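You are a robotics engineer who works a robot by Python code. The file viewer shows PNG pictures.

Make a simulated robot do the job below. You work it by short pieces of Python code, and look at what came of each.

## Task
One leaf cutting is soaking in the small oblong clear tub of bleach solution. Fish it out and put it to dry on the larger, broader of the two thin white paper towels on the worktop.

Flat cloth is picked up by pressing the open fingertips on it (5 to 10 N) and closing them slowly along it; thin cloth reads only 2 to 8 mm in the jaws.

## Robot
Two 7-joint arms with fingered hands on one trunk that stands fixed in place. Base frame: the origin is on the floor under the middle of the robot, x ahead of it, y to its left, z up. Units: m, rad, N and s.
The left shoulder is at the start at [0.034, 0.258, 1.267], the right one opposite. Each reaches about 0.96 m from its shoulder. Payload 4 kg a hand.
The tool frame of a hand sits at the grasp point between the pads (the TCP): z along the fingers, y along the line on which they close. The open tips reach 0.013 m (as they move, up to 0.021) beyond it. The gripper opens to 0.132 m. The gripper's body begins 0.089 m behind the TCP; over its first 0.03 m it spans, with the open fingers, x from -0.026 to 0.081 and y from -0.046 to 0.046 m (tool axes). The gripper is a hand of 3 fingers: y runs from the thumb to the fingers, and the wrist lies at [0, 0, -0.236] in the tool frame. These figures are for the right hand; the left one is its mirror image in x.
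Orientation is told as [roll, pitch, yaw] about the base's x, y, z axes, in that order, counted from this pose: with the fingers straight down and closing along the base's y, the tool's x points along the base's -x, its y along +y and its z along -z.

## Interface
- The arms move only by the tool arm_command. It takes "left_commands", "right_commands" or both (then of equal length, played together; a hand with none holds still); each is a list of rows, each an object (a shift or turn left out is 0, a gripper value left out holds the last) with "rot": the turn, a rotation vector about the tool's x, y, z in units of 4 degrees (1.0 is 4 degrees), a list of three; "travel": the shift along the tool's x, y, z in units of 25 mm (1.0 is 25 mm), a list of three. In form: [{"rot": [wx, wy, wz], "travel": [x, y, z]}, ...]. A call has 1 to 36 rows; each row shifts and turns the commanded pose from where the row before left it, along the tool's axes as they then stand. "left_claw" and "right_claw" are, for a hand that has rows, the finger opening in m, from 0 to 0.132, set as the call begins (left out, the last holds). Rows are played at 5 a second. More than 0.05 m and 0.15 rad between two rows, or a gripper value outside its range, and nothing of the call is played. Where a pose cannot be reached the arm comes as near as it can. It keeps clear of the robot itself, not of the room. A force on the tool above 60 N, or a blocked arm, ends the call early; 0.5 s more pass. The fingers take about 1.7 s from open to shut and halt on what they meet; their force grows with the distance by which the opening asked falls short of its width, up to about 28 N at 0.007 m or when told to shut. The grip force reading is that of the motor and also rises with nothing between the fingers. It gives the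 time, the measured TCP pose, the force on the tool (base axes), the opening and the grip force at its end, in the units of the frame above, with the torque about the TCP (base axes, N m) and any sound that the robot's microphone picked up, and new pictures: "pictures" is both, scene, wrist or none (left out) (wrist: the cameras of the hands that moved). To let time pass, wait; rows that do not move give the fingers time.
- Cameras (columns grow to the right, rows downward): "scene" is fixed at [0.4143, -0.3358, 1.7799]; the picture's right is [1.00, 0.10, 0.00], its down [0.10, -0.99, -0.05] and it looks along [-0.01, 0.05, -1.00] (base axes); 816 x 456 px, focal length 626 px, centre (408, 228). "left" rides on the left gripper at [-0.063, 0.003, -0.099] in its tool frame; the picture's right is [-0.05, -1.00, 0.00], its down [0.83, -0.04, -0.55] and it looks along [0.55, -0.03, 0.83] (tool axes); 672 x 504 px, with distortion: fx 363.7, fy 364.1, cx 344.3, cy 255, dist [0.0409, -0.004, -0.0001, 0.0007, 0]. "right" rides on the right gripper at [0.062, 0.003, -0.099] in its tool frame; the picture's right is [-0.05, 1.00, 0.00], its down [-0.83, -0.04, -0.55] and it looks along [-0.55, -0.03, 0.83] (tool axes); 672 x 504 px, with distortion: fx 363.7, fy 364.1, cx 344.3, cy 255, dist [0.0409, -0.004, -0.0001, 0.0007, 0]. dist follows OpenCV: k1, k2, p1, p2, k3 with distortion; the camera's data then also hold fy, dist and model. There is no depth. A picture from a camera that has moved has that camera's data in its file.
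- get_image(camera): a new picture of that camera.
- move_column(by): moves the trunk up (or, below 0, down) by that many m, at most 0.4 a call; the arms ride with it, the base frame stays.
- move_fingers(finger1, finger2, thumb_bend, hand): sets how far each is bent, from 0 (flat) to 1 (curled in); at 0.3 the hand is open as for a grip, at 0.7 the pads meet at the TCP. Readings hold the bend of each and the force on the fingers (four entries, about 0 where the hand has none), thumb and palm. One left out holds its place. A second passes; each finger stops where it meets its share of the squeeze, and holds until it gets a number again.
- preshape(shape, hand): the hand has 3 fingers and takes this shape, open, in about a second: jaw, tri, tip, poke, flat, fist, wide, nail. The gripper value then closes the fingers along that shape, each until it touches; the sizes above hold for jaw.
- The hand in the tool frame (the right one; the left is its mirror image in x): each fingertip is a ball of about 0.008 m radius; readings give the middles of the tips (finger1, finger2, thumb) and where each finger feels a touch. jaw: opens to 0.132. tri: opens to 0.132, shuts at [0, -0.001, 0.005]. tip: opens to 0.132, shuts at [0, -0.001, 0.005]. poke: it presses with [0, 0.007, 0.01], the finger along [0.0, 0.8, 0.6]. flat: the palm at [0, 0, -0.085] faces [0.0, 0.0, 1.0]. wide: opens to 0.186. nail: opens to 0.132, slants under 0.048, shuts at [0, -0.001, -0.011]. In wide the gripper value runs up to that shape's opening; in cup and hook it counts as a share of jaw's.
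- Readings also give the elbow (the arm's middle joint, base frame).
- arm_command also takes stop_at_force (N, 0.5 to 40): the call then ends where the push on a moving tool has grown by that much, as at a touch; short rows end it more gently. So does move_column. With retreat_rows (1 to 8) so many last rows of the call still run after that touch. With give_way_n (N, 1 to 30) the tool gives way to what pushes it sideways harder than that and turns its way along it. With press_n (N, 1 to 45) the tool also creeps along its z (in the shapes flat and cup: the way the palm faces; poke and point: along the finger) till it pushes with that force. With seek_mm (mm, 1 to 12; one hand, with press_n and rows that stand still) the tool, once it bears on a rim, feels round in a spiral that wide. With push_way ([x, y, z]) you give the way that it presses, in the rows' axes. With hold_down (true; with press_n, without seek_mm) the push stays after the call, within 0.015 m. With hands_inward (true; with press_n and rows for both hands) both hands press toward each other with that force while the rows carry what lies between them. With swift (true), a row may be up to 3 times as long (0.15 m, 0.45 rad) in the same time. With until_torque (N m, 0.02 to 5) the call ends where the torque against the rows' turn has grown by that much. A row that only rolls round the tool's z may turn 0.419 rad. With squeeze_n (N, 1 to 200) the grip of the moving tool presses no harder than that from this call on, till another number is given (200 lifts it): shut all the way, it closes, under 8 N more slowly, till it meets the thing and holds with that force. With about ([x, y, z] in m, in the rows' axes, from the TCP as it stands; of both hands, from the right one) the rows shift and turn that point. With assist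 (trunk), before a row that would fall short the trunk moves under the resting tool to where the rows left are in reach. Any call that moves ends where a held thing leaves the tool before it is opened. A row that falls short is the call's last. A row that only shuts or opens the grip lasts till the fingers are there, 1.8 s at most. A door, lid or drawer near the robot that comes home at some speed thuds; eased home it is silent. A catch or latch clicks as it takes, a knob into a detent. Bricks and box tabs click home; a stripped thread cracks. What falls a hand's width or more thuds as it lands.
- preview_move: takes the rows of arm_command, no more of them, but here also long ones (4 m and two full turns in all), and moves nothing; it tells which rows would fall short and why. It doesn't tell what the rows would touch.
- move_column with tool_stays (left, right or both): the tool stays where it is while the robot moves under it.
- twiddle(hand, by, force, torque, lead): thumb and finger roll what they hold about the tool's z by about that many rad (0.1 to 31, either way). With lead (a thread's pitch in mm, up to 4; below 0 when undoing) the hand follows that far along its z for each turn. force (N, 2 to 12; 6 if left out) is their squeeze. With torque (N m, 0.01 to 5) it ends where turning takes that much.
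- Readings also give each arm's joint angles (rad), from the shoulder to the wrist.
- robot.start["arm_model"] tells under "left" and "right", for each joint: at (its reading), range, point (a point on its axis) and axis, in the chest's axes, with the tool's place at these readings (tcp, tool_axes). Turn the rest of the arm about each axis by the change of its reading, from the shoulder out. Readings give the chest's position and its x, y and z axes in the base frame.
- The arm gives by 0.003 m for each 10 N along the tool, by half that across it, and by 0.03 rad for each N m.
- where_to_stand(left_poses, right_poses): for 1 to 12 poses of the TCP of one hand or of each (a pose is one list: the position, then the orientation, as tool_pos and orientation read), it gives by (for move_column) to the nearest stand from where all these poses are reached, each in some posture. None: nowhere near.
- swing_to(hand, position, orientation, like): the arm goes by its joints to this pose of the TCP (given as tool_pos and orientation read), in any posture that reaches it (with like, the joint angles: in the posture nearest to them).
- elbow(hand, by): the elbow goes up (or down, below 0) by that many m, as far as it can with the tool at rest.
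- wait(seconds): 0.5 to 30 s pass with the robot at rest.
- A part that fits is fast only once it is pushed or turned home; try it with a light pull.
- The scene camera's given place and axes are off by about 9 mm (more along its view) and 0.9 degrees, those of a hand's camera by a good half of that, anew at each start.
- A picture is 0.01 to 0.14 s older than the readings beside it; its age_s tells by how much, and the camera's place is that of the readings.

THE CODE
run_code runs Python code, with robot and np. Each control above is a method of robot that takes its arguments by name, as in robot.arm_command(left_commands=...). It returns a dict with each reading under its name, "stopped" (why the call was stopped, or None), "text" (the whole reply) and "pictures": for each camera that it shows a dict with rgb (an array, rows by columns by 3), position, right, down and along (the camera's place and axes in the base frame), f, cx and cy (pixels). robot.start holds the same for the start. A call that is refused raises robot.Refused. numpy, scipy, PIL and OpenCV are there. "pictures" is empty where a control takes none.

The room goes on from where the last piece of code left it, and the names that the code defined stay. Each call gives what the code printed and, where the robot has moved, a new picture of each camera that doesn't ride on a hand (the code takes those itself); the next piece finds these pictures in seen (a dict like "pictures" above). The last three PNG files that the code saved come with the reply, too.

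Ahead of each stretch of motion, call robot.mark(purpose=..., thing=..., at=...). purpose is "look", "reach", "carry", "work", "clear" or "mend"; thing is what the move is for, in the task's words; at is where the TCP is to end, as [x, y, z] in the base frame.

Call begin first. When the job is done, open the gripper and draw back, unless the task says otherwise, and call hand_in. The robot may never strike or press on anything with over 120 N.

Request:
begin()

```text
The code runs in /workdir/runs/start0.
t: 0.0
left_tool_pos: [0.4894, -0.0283, 1.2181]
left_orientation: [0.001, 0.003, 0.0]
left_force: [0.0, 0.9, 0.0]
left_wrist_torque: [0.01, 0.01, 0.0]
left_finger_gap: 0.1319
left_finger_force: 0.1
left_shape: jaw
left_bend: [0.3, 0.3, 0.3]
left_finger forces: [0.0, 0.0, 0.1, 0.1, 0.1, 0.1]
left_fingertips: [[-0.0119, 0.074, 0.0054], [0.0117, 0.0739, 0.0048], [-0.0002, -0.0748, 0.0041]]
left_joint angles: [1.838, 0.237, -1.34, 1.321, -1.45, 1.88, -0.445]
left_elbow: [0.3627, 0.3096, 1.3389]
right_tool_pos: [0.3184, -0.447, 1.1832]
right_orientation: [0.003, 0.0, 0.001]
right_force: [-0.1, -0.2, 0.9]
right_wrist_torque: [0.01, 0.01, -0.03]
right_finger_gap: 0.1319
right_finger_force: 0.0
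right_shape: jaw
right_bend: [0.3, 0.3, 0.3]
right_finger forces: [0.1, 0.1, 0.0, 0.0, 0.0, 0.0]
right_fingertips: [[0.0126, 0.0737, 0.0047], [-0.0122, 0.0739, 0.0057], [0.0002, -0.0751, 0.0035]]
right_joint angles: [-1.023, 1.417, 1.567, 2.059, -1.407, 2.012, 1.943]
right_elbow: [0.0179, -0.6006, 1.2567]
trunk travel left (down, up): [-0.296, 0.166]
chest position: [-0.0036, -0.0028, 1.2692]
chest axes: [[0.9972, 0.0001, -0.0751], [0.0, 1.0, 0.002], [0.0751, -0.0019, 0.9972]]
at 0 s; pictures: scene
```

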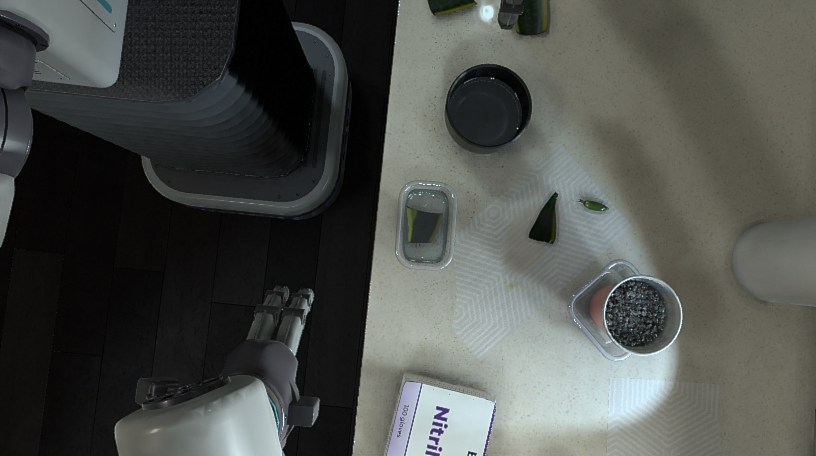

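```python
from PIL import Image
import cv2, json
print(robot.start.keys())
P={}
for c in ['scene','left','right']:
    r=robot.get_image(camera=c)
    p=r['pictures'][c]; P[c]=p
    print(c,{k:v for k,v in p.items() if k!='rgb'})
im=Image.fromarray(P['scene']['rgb']); im.crop((350,100,750,456)).resize((1400,1246),Image.LANCZOS).save('s.png')
Image.fromarray(P['left']['rgb']).resize((1344,1008),Image.LANCZOS).save('l.png')
Image.fromarray(P['right']['rgb']).resize((1344,1008),Image.LANCZOS).save('r.png')
print(robot.start['arm_model'])
```

```text
dict_keys(['stopped', 'text', 't', 'left_tool_pos', 'left_orientation', 'left_force', 'left_wrist_torque', 'left_finger_gap', 'left_finger_force', 'left_shape', 'left_bend', 'left_finger forces', 'left_fingertips', 'left_joint angles', 'left_elbow', 'right_tool_pos', 'right_orientation', 'right_force', 'right_wrist_torque', 'right_finger_gap', 'right_finger_force', 'right_shape', 'right_bend', 'right_finger forces', 'right_fingertips', 'right_joint angles', 'right_elbow', 'trunk travel left (down, up)', 'chest position', 'chest axes', 'pictures', 'arm_model'])
scene {'position': array([ 0.4143, -0.3358,  1.7799]), 'right': array([0.9952, 0.0977, 0.    ]), 'down': array([ 0.0975, -0.9938, -0.0532]), 'along': array([-0.0052,  0.0529, -0.9986]), 'f': 626.4, 'cx': 408.0, 'cy': 228.0, 'age_s': 0.122}
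left {'position': array([ 0.5526, -0.0247,  1.3182]), 'right': array([ 0.0513, -0.9987, -0.0015]), 'down': array([-0.8298, -0.0434,  0.5564]), 'along': array([-0.5557, -0.0272, -0.831 ]), 'f': 363.7, 'cx': 344.3, 'cy': 255.0, 'fy': 364.1, 'dist': array([ 0.0409, -0.004 , -0.0001,  0.0007,  0.    ]), 'model': 'radial', 'age_s': 0.108}
right {'position': array([ 0.255 , -0.4449,  1.2812]), 'right': array([0.0512, 0.9987, 0.001 ]), 'down': array([ 0.831 , -0.0431,  0.5545]), 'along': array([ 0.5538, -0.0277, -0.8322]), 'f': 363.7, 'cx': 344.3, 'cy': 255.0, 'fy': 364.1, 'dist': array([ 0.0409, -0.004 , -0.0001,  0.0007,  0.    ]), 'model': 'radial', 'age_s': 0.128}
{'left': {'at': [1.83748, 0.23684, -1.34094, 1.32121, -1.45019, 1.87972, -0.44593], 'range': [[-1.15192, 2.96706], [-0.40143, 2.56563], [-2.56563, 2.56563], [0.03491, 2.51327], [-2.86234, 2.86234], [-2.00713, 2.00713], [-3.00197, 3.00197]], 'point': [[0.0364, 0.1871, 0.0003], [0.0364, 0.2607, 0.0002], [0.1319, 0.2846, 0.0265], [0.3597, 0.3107, 0.0968], [0.4331, 0.2229, 0.1427], [0.4722, -0.0226, 0.2237], [0.4764, -0.0228, 0.1689]], 'axis': [[-0.0001, -1.0, 0.0019], [-0.2663, 0.0019, 0.9639], [-0.937, -0.235, -0.2584], [0.3108, -0.2233, -0.9239], [-0.3859, 0.8586, -0.3373], [0.8997, 0.4312, 0.0682], [-0.077, 0.0029, 0.997]], 'slides': [False, False, False, False, False, False, False], 'tcp': [0.4904, -0.0233, -0.0119], 'tool_axes': [[-0.997, 0.0001, -0.077], [0.0003, 1.0, -0.0029], [0.077, -0.0029, -0.997]]}, 'right': {'at': [-1.02276, 1.41791, 1.56696, 2.05984, -1.40656, 2.01306, 1.94273], 'range': [[-1.15192, 2.96706], [-0.40143, 2.56563], [-2.56563, 2.56563], [0.03491, 2.51327], [-2.86234, 2.86234], [-2.00713, 2.00713], [-3.00197, 3.00197]], 'point': [[0.0364, -0.1822, 0.0011], [0.0364, -0.2557, 0.0012], [0.0231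, -0.3564, -0.0067], [0.0188, -0.5962, -0.009], [0.1238, -0.5865, 0.0549], [0.3043, -0.4421, 0.1771], [0.3085, -0.4423, 0.1223]], 'axis': [[-0.0001, -1.0, 0.0019], [-0.5234, 0.0017, 0.8521], [-0.13, -0.9885, -0.0778], [-0.5201, 0.0011, 0.8541], [0.8062, 0.3307, 0.4906], [-0.3631, 0.9312, -0.0309], [0.0771, -0.003, -0.997]], 'slides': [False, False, False, False, False, False, False], 'tcp': [0.3225, -0.4429, -0.0586], 'tool_axes': [[-0.997, -0.0012, -0.0771], [-0.0009, 1.0, -0.0031], [0.0771, -0.003, -0.997]]}}
at 0 s; pictures: s.png, l.png, r.png
```

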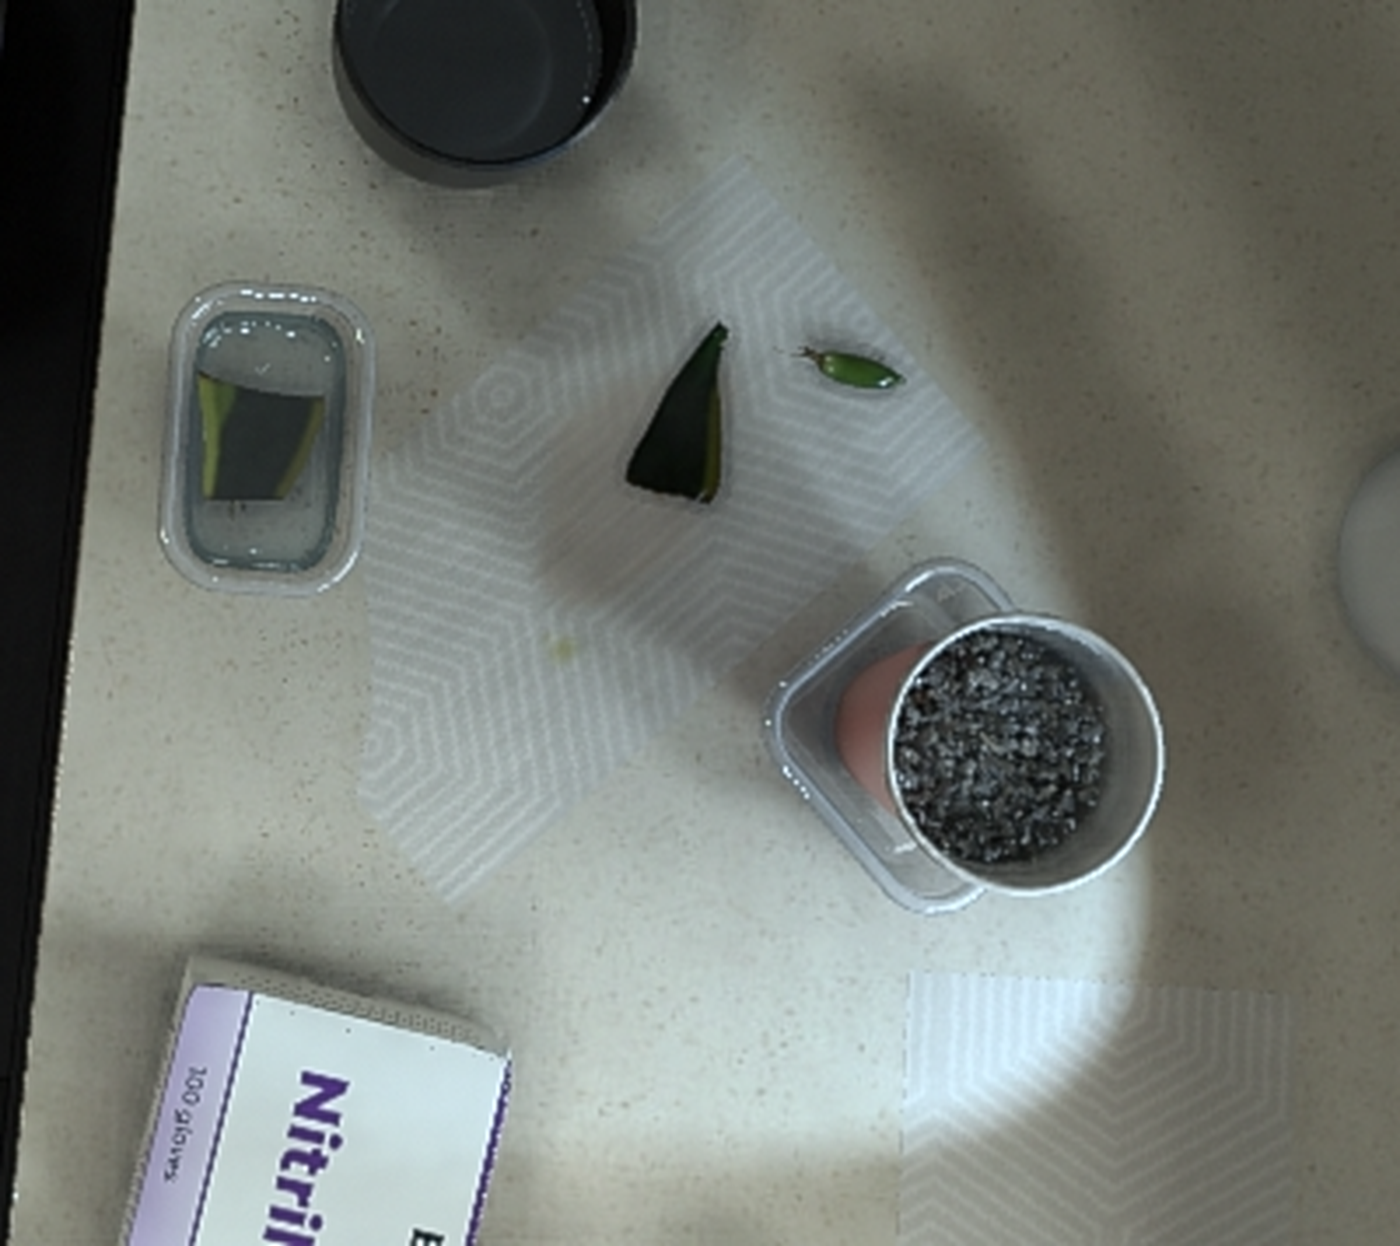

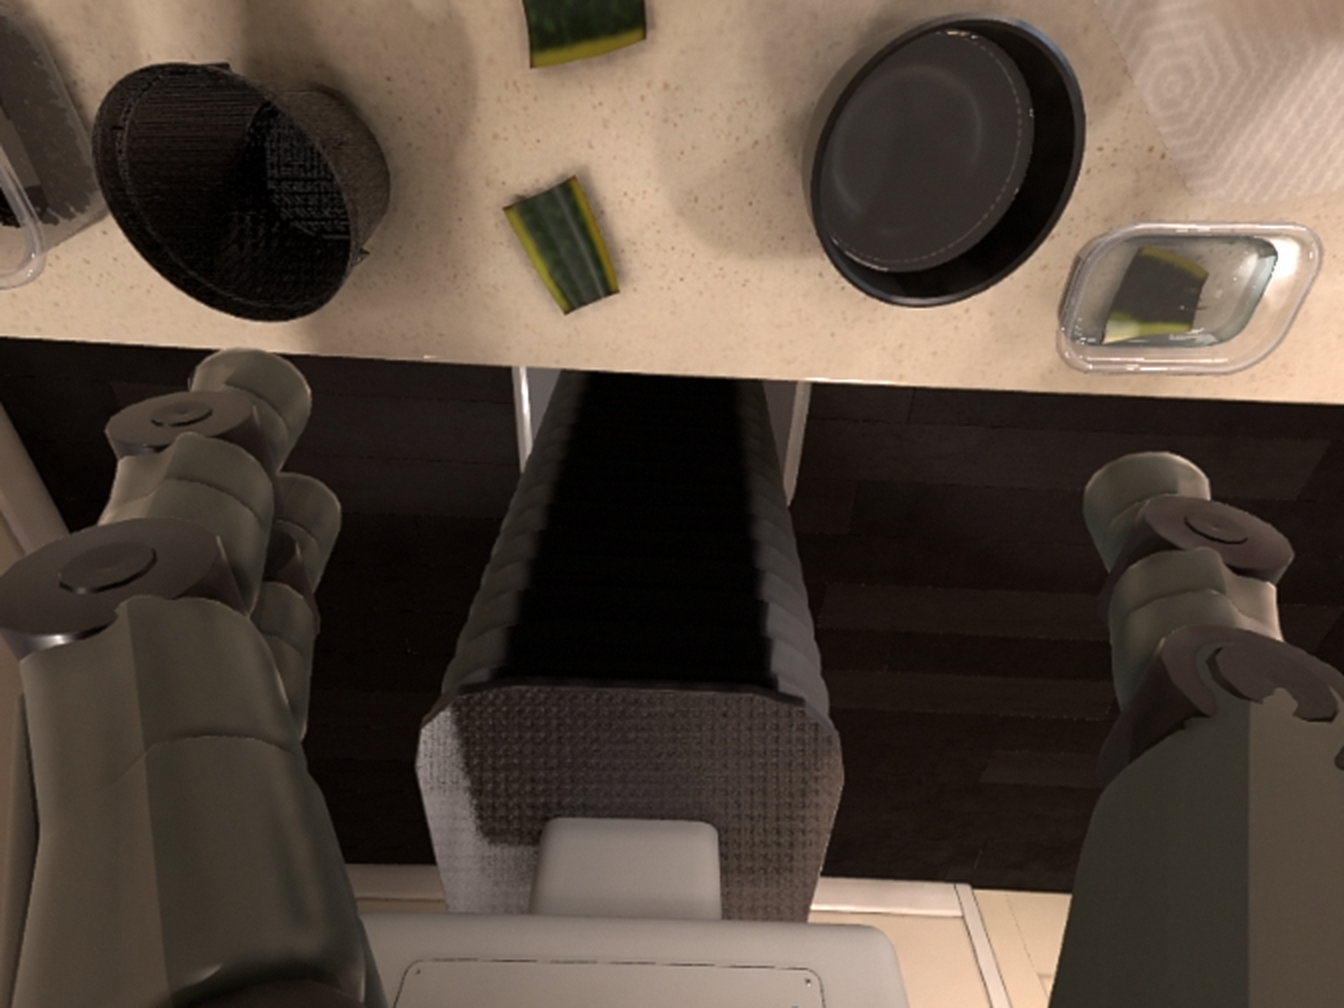

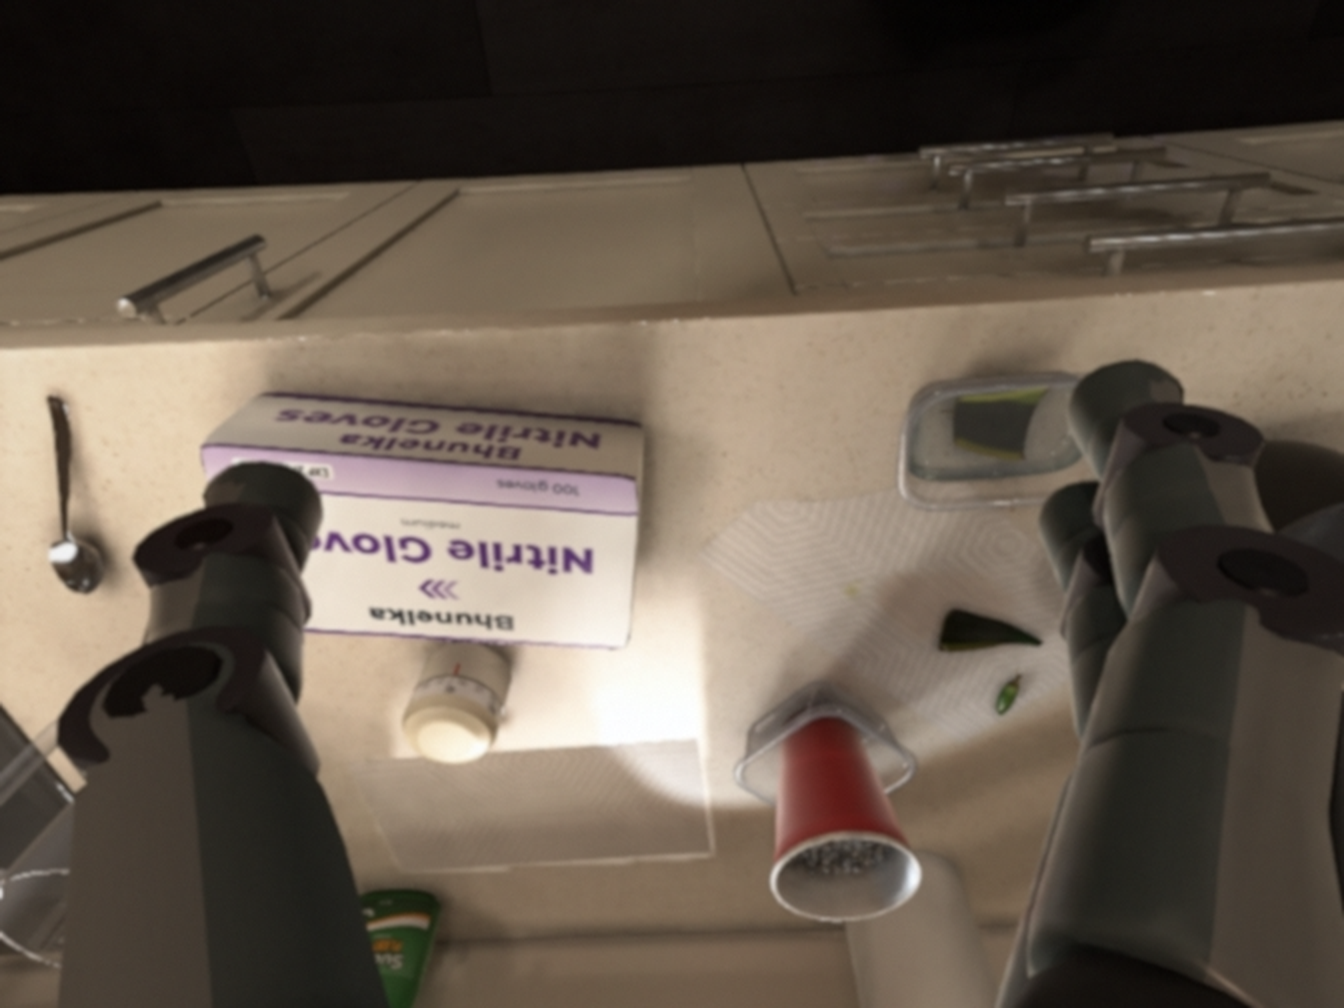

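```python
def ray(p,u,v):
    if 'dist' in p:
        K=np.array([[p['f'],0,p['cx']],[0,p['fy'],p['cy']],[0,0,1]])
        x,y=cv2.undistortPoints(np.array([[[u,v]]],float),K,np.array(p['dist']))[0,0]
    else:
        x=(u-p['cx'])/p['f']; y=(v-p['cy'])/p['f']
    d=p['along']+x*p['right']+y*p['down']
    return np.array(p['position']),d/np.linalg.norm(d)
def tri(obs):
    A=np.zeros((3,3));b=np.zeros(3);rs=[]
    for p,u,v in obs:
        o,d=ray(p,u,v);M=np.eye(3)-np.outer(d,d);A+=M;b+=M@o;rs.append((o,M))
    X=np.linalg.solve(A,b)
    return X,[round(float(np.linalg.norm(M@(X-o))),4) for o,M in rs]
def onz(p,u,v,z):
    o,d=ray(p,u,v);return o+d*(z-o[2])/d[2]
def proj(p,X):
    X=np.array(X,float)-p['position'];x=X@p['right']/(X@p['along']);y=X@p['down']/(X@p['along'])
    if 'dist' in p:
        k1,k2,p1,p2,k3=p['dist'];r2=x*x+y*y;s=1+k1*r2+k2*r2*r2
        x,y=x*s+2*p1*x*y+p2*(r2+2*x*x),y*s+p1*(r2+2*y*y)+2*p2*x*y
        return np.array([p['cx']+p['f']*x,p['cy']+p['fy']*y])
    return np.array([p['cx']+p['f']*x,p['cy']+p['f']*y])
np.set_printoptions(precision=4,suppress=True)
S=lambda u,v:(P['scene'],350+u/3.5-.5,100+v/3.5-.5)
L=lambda u,v:(P['left'],u/2-.5,v/2-.5)
R=lambda u,v:(P['right'],u/2-.5,v/2-.5)
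pts={'TL':[S(197,372),L(1102,341),R(1047,389)],'TR':[S(325,397),L(1140,247),R(1025,459)],'BR':[S(283,499),L(1208,277),R(953,440)],'BL':[S(205,498),L(1192,333),R(955,398)],
'hex':[S(502,398),L(1172,88),R(1008,545)],'spot':[S(563,651),R(851,592)],'corner':[S(450,903),R(700,549)],'t2corner':[S(908,972),R(697,740)],'t2c2':[S(1292,995),R(714,855)],'tip':[S(723,325),R(1041,642)]}
for k,o in pts.items():
    print(k,*tri(o))
    if len(o)==3: print('    LR',*tri(o[1:]),' SL',*tri(o[:2]),' SR',*tri(o[::2]))
def crop(p,box,s,name,gamma=1):
    im=Image.fromarray((255*(p['rgb']/255.)**gamma).astype(np.uint8)).crop(box);im.resize((im.width*s,im.height*s),Image.BICUBIC).save(name)
crop(P['scene'],(380,170,480,280),10,'s.png')
crop(P['left'],(510,90,672,210),8,'l.png')
crop(P['right'],(430,160,590,280),8,'r.png')
```

```text
TL [ 0.414  -0.2629  0.9275] [0.0103, 0.0037, 0.0105]
    LR [ 0.4197 -0.2631  0.9262] [0.0058, 0.0058]  SL [ 0.4081 -0.2621  0.9185] [0.0048, 0.0048]  SR [ 0.4098 -0.2691  0.9457] [0.0088, 0.0088]
TR [ 0.4621 -0.2655  0.9221] [0.0073, 0.0033, 0.0064]
    LR [ 0.4664 -0.265   0.9213] [0.0032, 0.0032]  SL [ 0.4588 -0.2659  0.9137] [0.0039, 0.0039]  SR [ 0.457  -0.2703  0.937 ] [0.0049, 0.0049]
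BR [ 0.4486 -0.3069  0.9216] [0.0064, 0.0029, 0.0058]
    LR [ 0.4524 -0.3067  0.9208] [0.0031, 0.0031]  SL [ 0.4455 -0.3075  0.9146] [0.0033, 0.0033]  SR [ 0.4441 -0.3106  0.9365] [0.0043, 0.0043]
BL [ 0.4196 -0.3102  0.9254] [0.0079, 0.0033, 0.0078]
    LR [ 0.4242 -0.3101  0.9244] [0.0042, 0.0042]  SL [ 0.4152 -0.3106  0.9174] [0.0038, 0.0038]  SR [ 0.4152 -0.3146  0.9437] [0.0059, 0.0059]
hex [ 0.5316 -0.2577  0.9103] [0.0062, 0.0032, 0.0056]
    LR [ 0.5355 -0.2574  0.9094] [0.003, 0.003]  SL [ 0.5297 -0.2578  0.9027] [0.0034, 0.0034]  SR [ 0.5259 -0.2621  0.923 ] [0.004, 0.004]
spot [ 0.5564 -0.3565  0.927 ] [0.0019, 0.0019]
corner [ 0.5208 -0.4538  0.9249] [0.002, 0.002]
t2corner [ 0.7002 -0.4635  0.9218] [0.0017, 0.0017]
t2c2 [ 0.8482 -0.4568  0.9224] [0.0026, 0.0026]
tip [ 0.61   -0.2246  0.9209] [0.0037, 0.0037]
at 0 s; pictures: s.png, l.png, r.png
```

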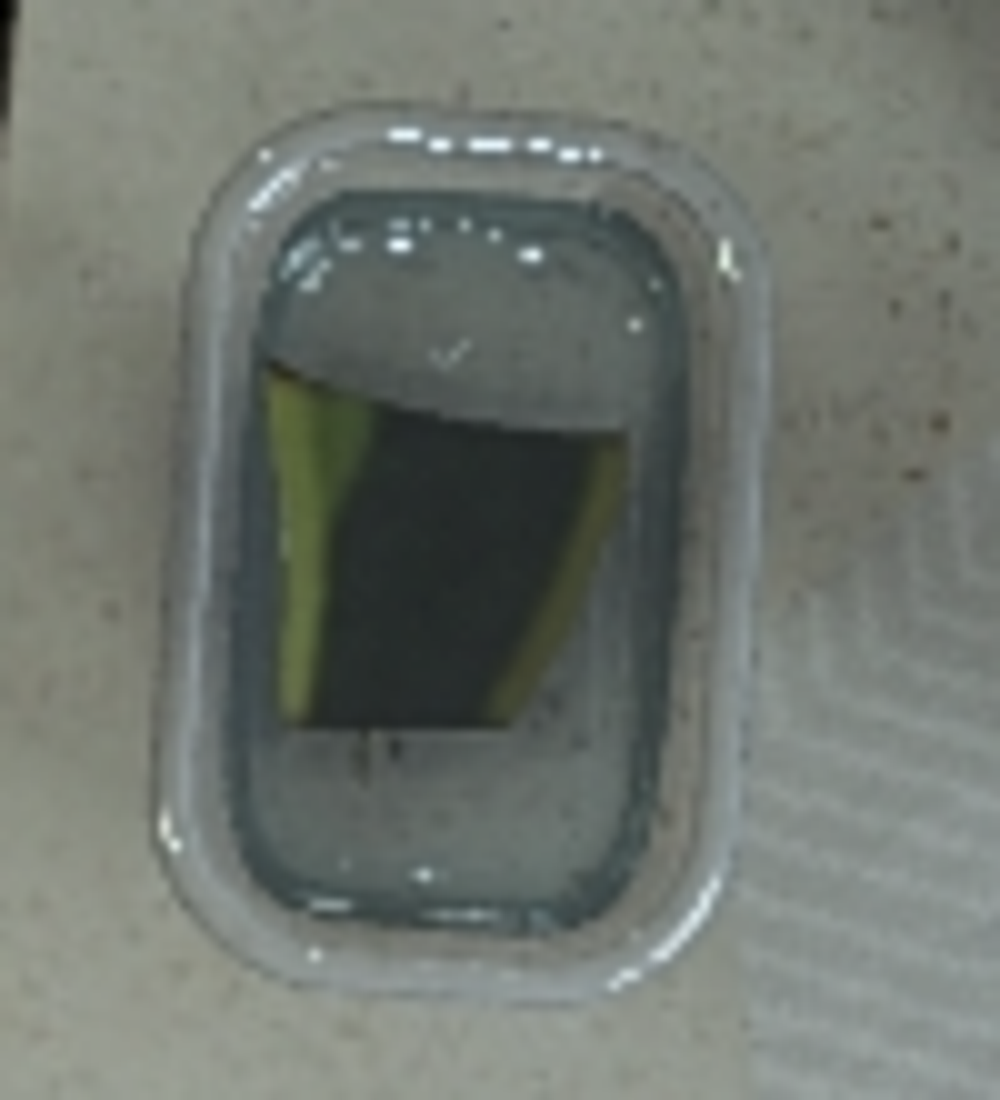

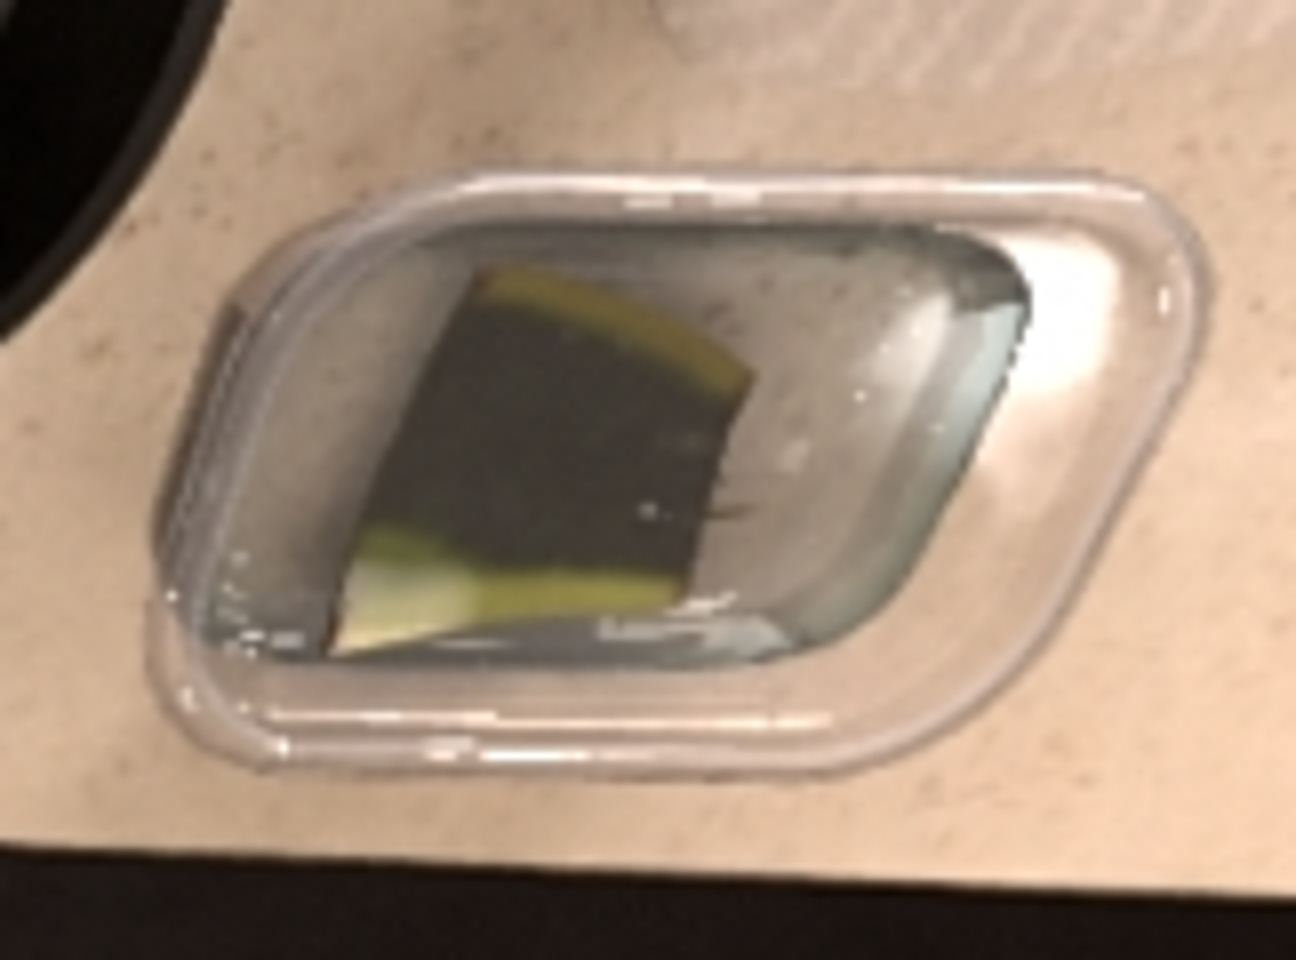

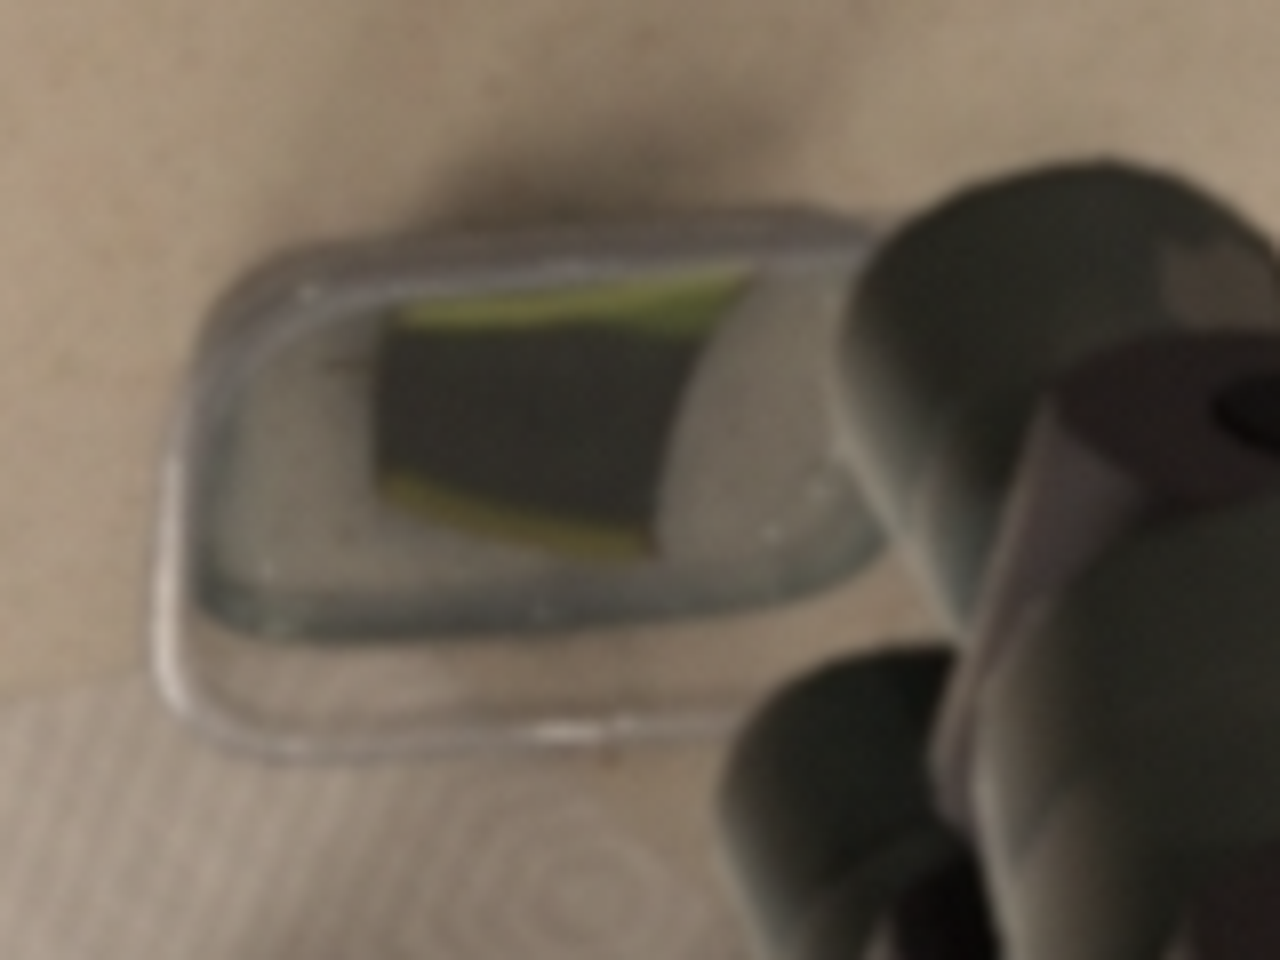

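```python
def projN(p,X):
    X=X-p['position'];z=X@p['along'];x=X@p['right']/z;y=X@p['down']/z
    if 'dist' in p:
        k1,k2,p1,p2,k3=p['dist'];r2=x*x+y*y;s=1+k1*r2+k2*r2*r2
        x,y=x*s+2*p1*x*y+p2*(r2+2*x*x),y*s+p1*(r2+2*y*y)+2*p2*x*y
        return p['cx']+p['f']*x,p['cy']+p['fy']*y
    return p['cx']+p['f']*x,p['cy']+p['f']*y
def ortho(p,x0,x1,y0,y1,z,res):
    xs=np.arange(x0,x1,res);ys=np.arange(y1,y0,-res)
    G=np.stack([*np.meshgrid(xs,ys),np.full((len(ys),len(xs)),z)],-1)
    u,v=projN(p,G)
    return cv2.remap(p['rgb'],u.astype(np.float32),v.astype(np.float32),cv2.INTER_CUBIC)
a=ortho(P['right'],0.35,1.05,-0.95,-0.05,0.91,0.0007);b=ortho(P['scene'],0.35,1.05,-0.95,-0.05,0.91,0.0007)
Image.fromarray(np.hstack([a,b])).save('o.png')
crop(P['right'],(150,330,400,470),6,'r.png')
crop(P['right'],(330,220,570,390),6,'r2.png')
```

```text
at 0 s; pictures: r.png, r2.png
```

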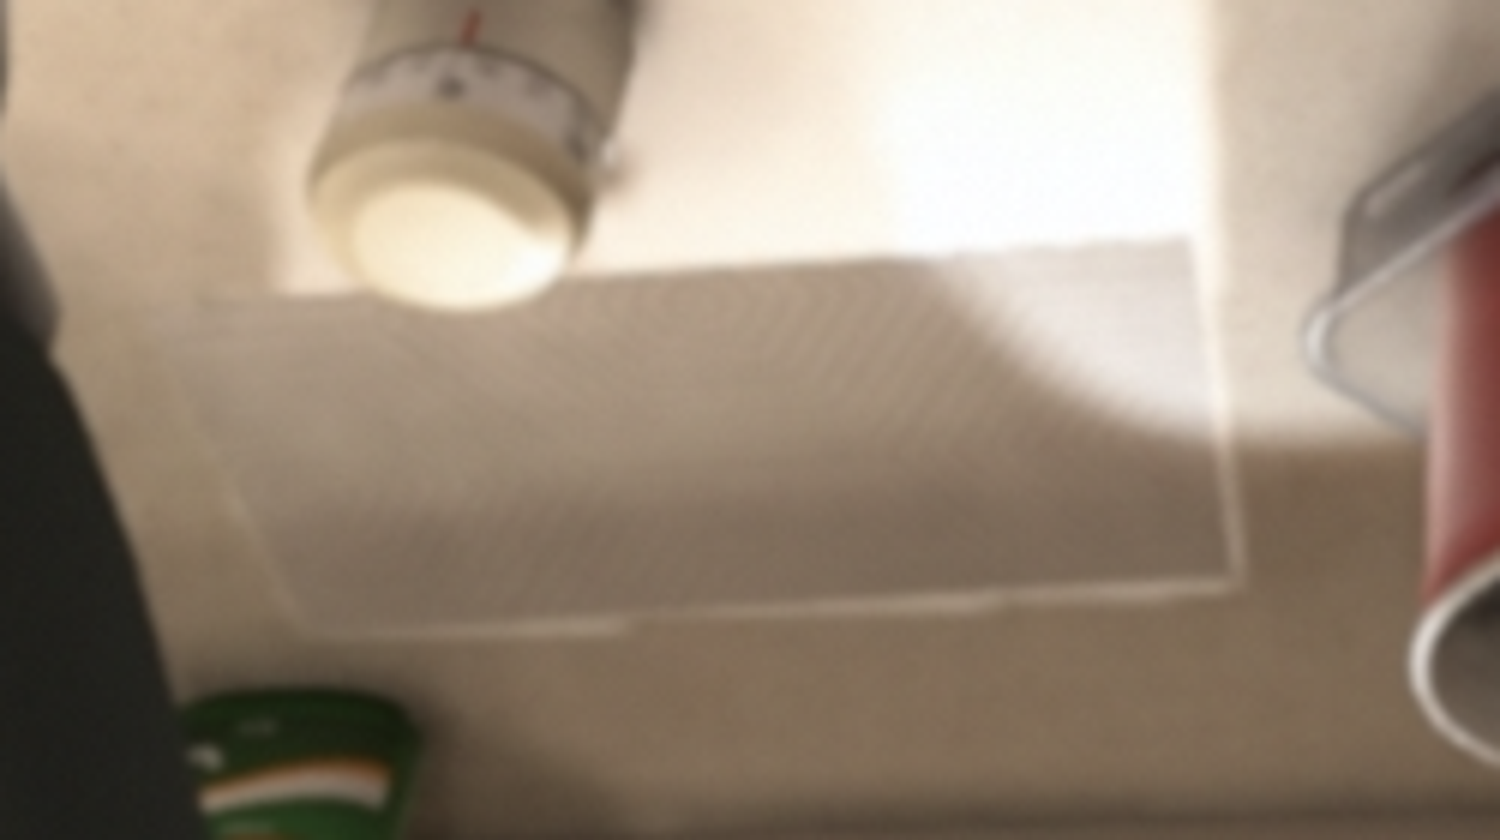

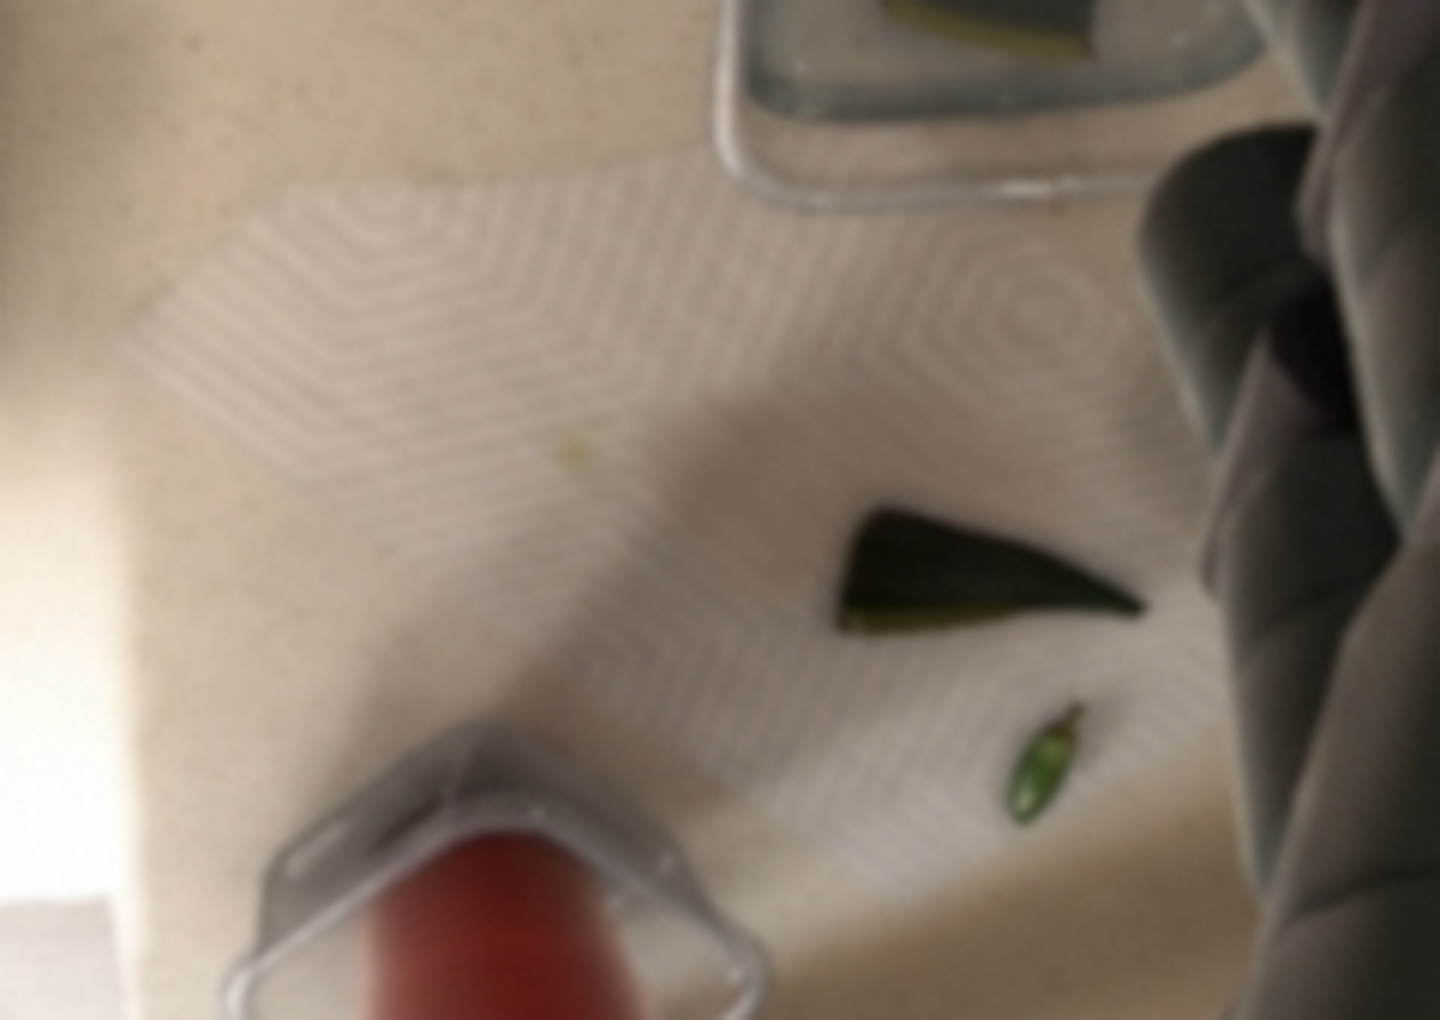

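```python
def poly(pp):
    pp=np.array(pp);x,y=pp[:,0],pp[:,1]
    print(pp[:,:2].round(3).tolist(),'sides',np.linalg.norm(pp-np.roll(pp,-1,0),axis=1).round(3),'area',abs(np.dot(x,np.roll(y,1))-np.dot(y,np.roll(x,1)))/2)
for z in (0.91,0.92):
    poly([onz(P['right'],150+u/6-.5,330+v/6-.5,z) for u,v in [(1192,237),(1238,582),(310,638),(140,303)]])
    poly([onz(*S(u,v),z) for u,v in [(735,155),(985,435),(450,903),(365,805),(365,470)]])
    print([onz(*S(u,v),z) for u,v in [(908,972),(1292,995)]])
Image.fromarray(np.hstack([a,b])).resize((1600,1029)).save('o2.png')
g=cv2.cvtColor(P['scene']['rgb'],cv2.COLOR_RGB2LAB).astype(float)
bb=cv2.GaussianBlur(g[...,2],(0,0),1.0)
Image.fromarray(np.clip((bb.mean()+6-bb)*20,0,255).astype(np.uint8)).resize((1632,912)).save('b.png')
```

```text
[[0.713, -0.462], [0.866, -0.456], [0.877, -0.734], [0.722, -0.737]] sides [0.153 0.278 0.155 0.275] area 0.04258858686537459
[[0.609, -0.151], [0.718, -0.254], [0.523, -0.458], [0.486, -0.423], [0.474, -0.292]] sides [0.149 0.282 0.051 0.132 0.195] area 0.037942250466717065
[array([ 0.7044, -0.467 ,  0.91  ]), array([ 0.855 , -0.4612,  0.91  ])]
[[0.701, -0.462], [0.849, -0.455], [0.86, -0.726], [0.71, -0.729]] sides [0.149 0.271 0.151 0.268] area 0.04032485163136823
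[[0.607, -0.154], [0.714, -0.255], [0.522, -0.456], [0.485, -0.422], [0.473, -0.292]] sides [0.147 0.279 0.05  0.131 0.193] area 0.03707492855640865
[array([ 0.7011, -0.4655,  0.92  ]), array([ 0.8499, -0.4597,  0.92  ])]
at 0 s; pictures: o2.png, b.png
```

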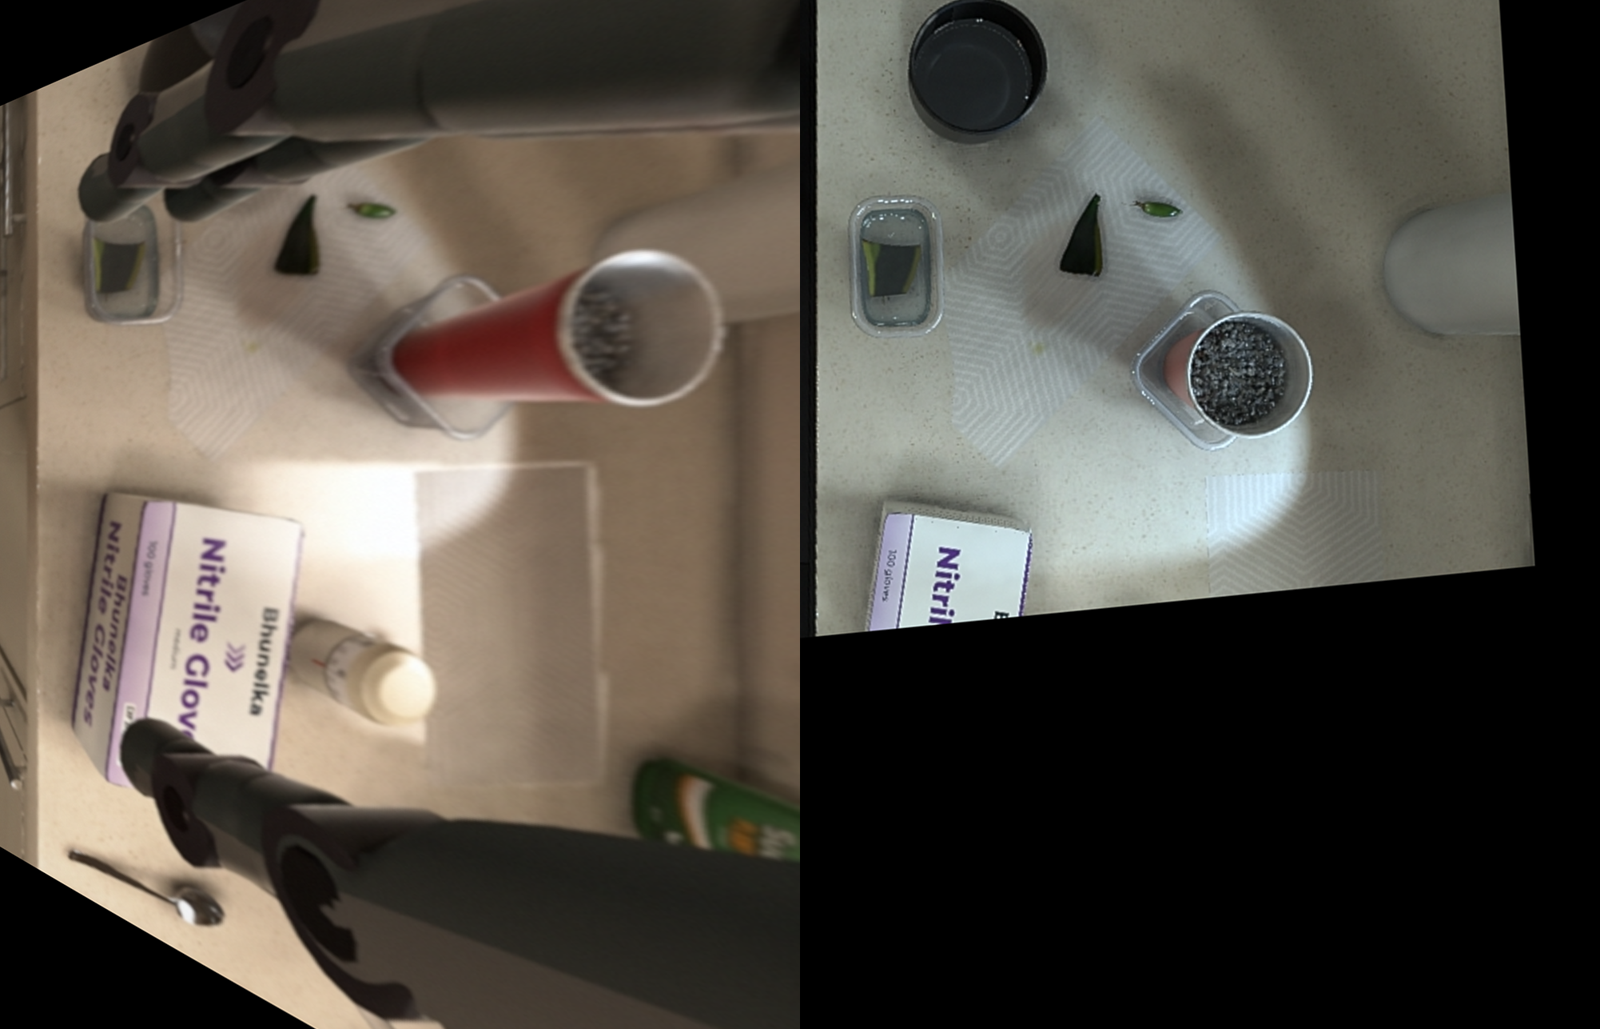

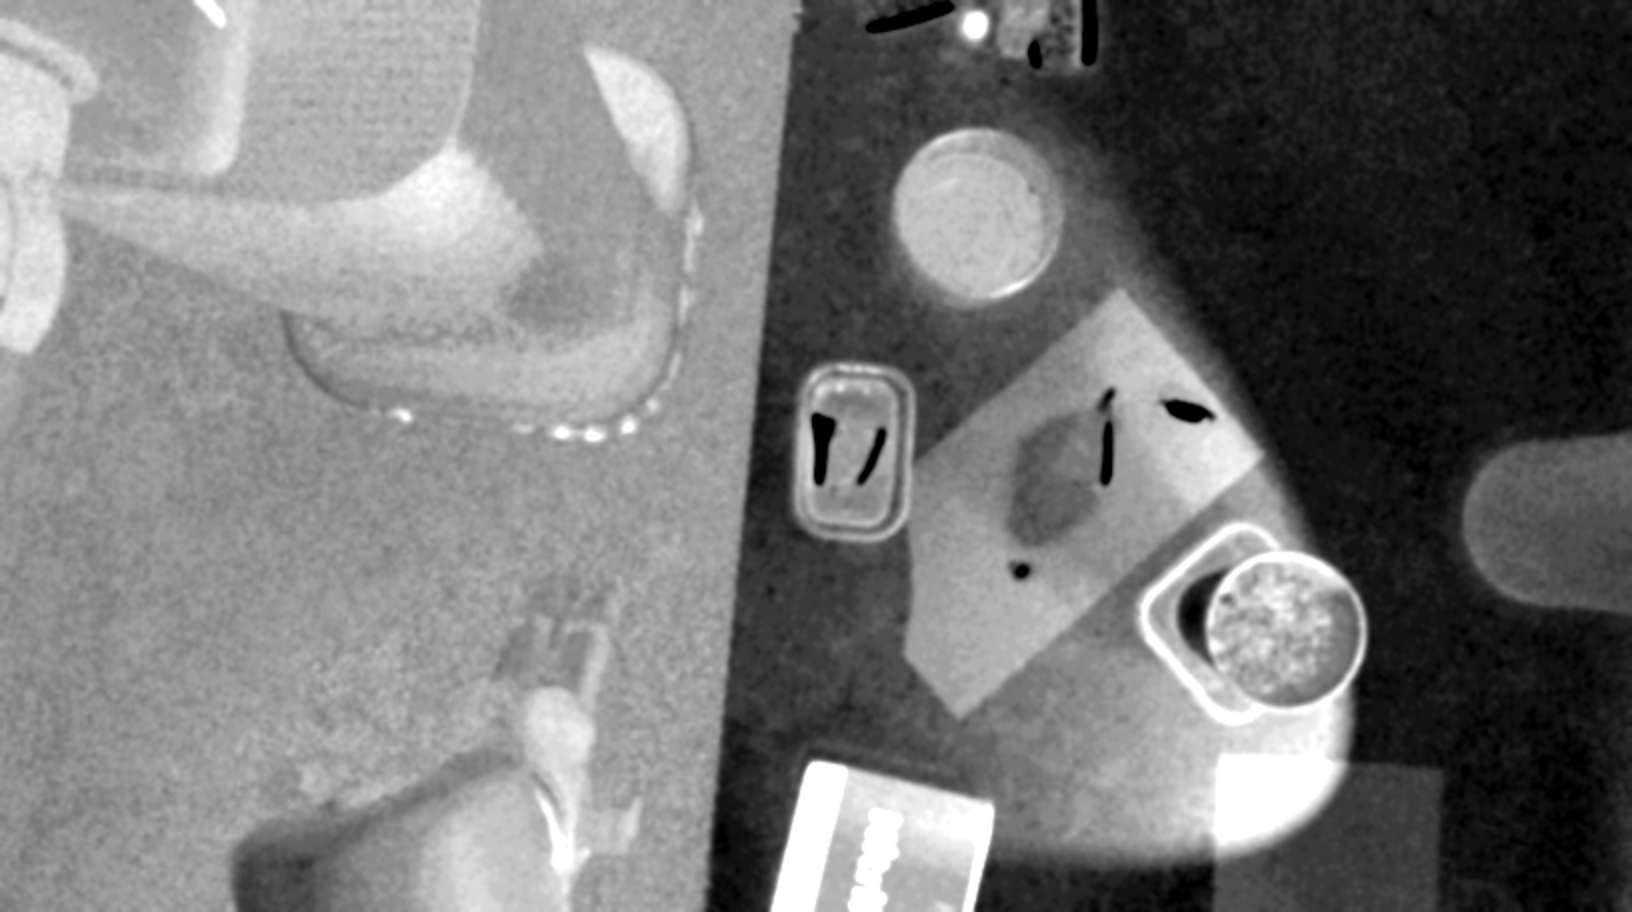

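```python
from scipy.spatial.transform import Rotation as Rot
R0=np.diag([-1.,1,-1])
def Rof(o): return Rot.from_euler('xyz',o).as_matrix()@R0
def rows_path(p0,o0,pts,oris):
    rows=[];p=np.array(p0,float);Rc=Rof(o0)
    for q,o in zip(pts,oris):
        Rn=Rof(o)
        rows.append({'travel':(Rc.T@(np.array(q)-p)/0.025).tolist(),'rot':(Rot.from_matrix(Rc.T@Rn).as_rotvec()/np.radians(4)).tolist()})
        p=np.array(q);Rc=Rn
    return rows
def ease(n):
    t=np.arange(1,n+1)/n;return 0.5*(t*t*(3-2*t))+0.5*(1-np.cos(np.pi*t))/2
def line(p0,o0,p1,o1,n):
    s=ease(n);p0,p1,o0,o1=map(lambda a:np.array(a,float),(p0,p1,o0,o1))
    return rows_path(p0,o0,[p0+(p1-p0)*k for k in s],[o0+(o1-o0)*k for k in s])
st=robot.start
p0,o0=st['right_tool_pos'],st['right_orientation']
yaw=np.radians(1.4)
rows=line(p0,o0,[0.44,-0.287,1.0],[0,0,yaw],11)+line([0.44,-0.287,1.0],[0,0,yaw],[0.44,-0.287,0.915],[0,0,yaw],5)+line([0.44,-0.287,0.915],[0,0,yaw],[0.44,-0.287,1.0],[0,0,yaw],5)+line([0.44,-0.287,1.0],[0,0,yaw],[0.55,-0.33,0.92],[0,0,yaw],6)
print(robot.preview_move(right_commands=rows)['text'])
# rim heights from left/right views
Lc=lambda u,v:(P['left'],510+u/8-.5,90+v/8-.5);Rc=lambda u,v:(P['right'],430+u/8-.5,160+v/8-.5);Sc=lambda u,v:(P['scene'],380+u/10-.5,170+v/10-.5)
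for z in (0.93,0.94,0.95):
    print(z,'L +x',onz(*Lc(800,168),z),'L -x',onz(*Lc(550,778),z),'L -y',onz(*Lc(1140,510),z),'L +y',onz(*Lc(200,480),z))
    print(z,'R +x',onz(*Rc(500,755),z),'R -y',onz(*Rc(150,580),z))
    print(z,'S +x',onz(*Sc(765,560),z),'S -x',onz(*Sc(168,540),z),'S -y',onz(*Sc(440,1000),z),'S +y',onz(*Sc(490,102),z))
```

```text
every row is in reach
right fingertips at the last pose, as now bent (base frame): [[0.535, -0.256, 0.916], [0.559, -0.256, 0.916], [0.551, -0.405, 0.917]]
0.93 L +x [ 0.4791 -0.2915  0.93  ] L -x [ 0.3987 -0.2948  0.93  ] L -y [ 0.4387 -0.3546  0.93  ] L +y [ 0.4381 -0.2321  0.93  ]
0.93 R +x [ 0.496  -0.2869  0.93  ] R -y [ 0.4641 -0.3398  0.93  ]
0.93 S +x [ 0.4745 -0.281   0.93  ] S -x [ 0.3934 -0.2862  0.93  ] S -y [ 0.4363 -0.3447  0.93  ] S +y [ 0.4313 -0.2224  0.93  ]
0.94 L +x [ 0.481  -0.2846  0.94  ] L -x [ 0.4026 -0.2878  0.94  ] L -y [ 0.4417 -0.3461  0.94  ] L +y [ 0.441  -0.2268  0.94  ]
0.94 R +x [ 0.4891 -0.2914  0.94  ] R -y [ 0.4581 -0.3428  0.94  ]
0.94 S +x [ 0.4738 -0.2817  0.94  ] S -x [ 0.3937 -0.2868  0.94  ] S -y [ 0.436  -0.3446  0.94  ] S +y [ 0.4311 -0.2237  0.94  ]
0.95 L +x [ 0.4829 -0.2777  0.95  ] L -x [ 0.4066 -0.2809  0.95  ] L -y [ 0.4446 -0.3376  0.95  ] L +y [ 0.444  -0.2215  0.95  ]
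0.95 R +x [ 0.4823 -0.2959  0.95  ] R -y [ 0.4522 -0.3458  0.95  ]
0.95 S +x [ 0.473  -0.2823  0.95  ] S -x [ 0.3939 -0.2874  0.95  ] S -y [ 0.4357 -0.3445  0.95  ] S +y [ 0.4309 -0.225   0.95  ]
at 0 s; pictures: scene
```

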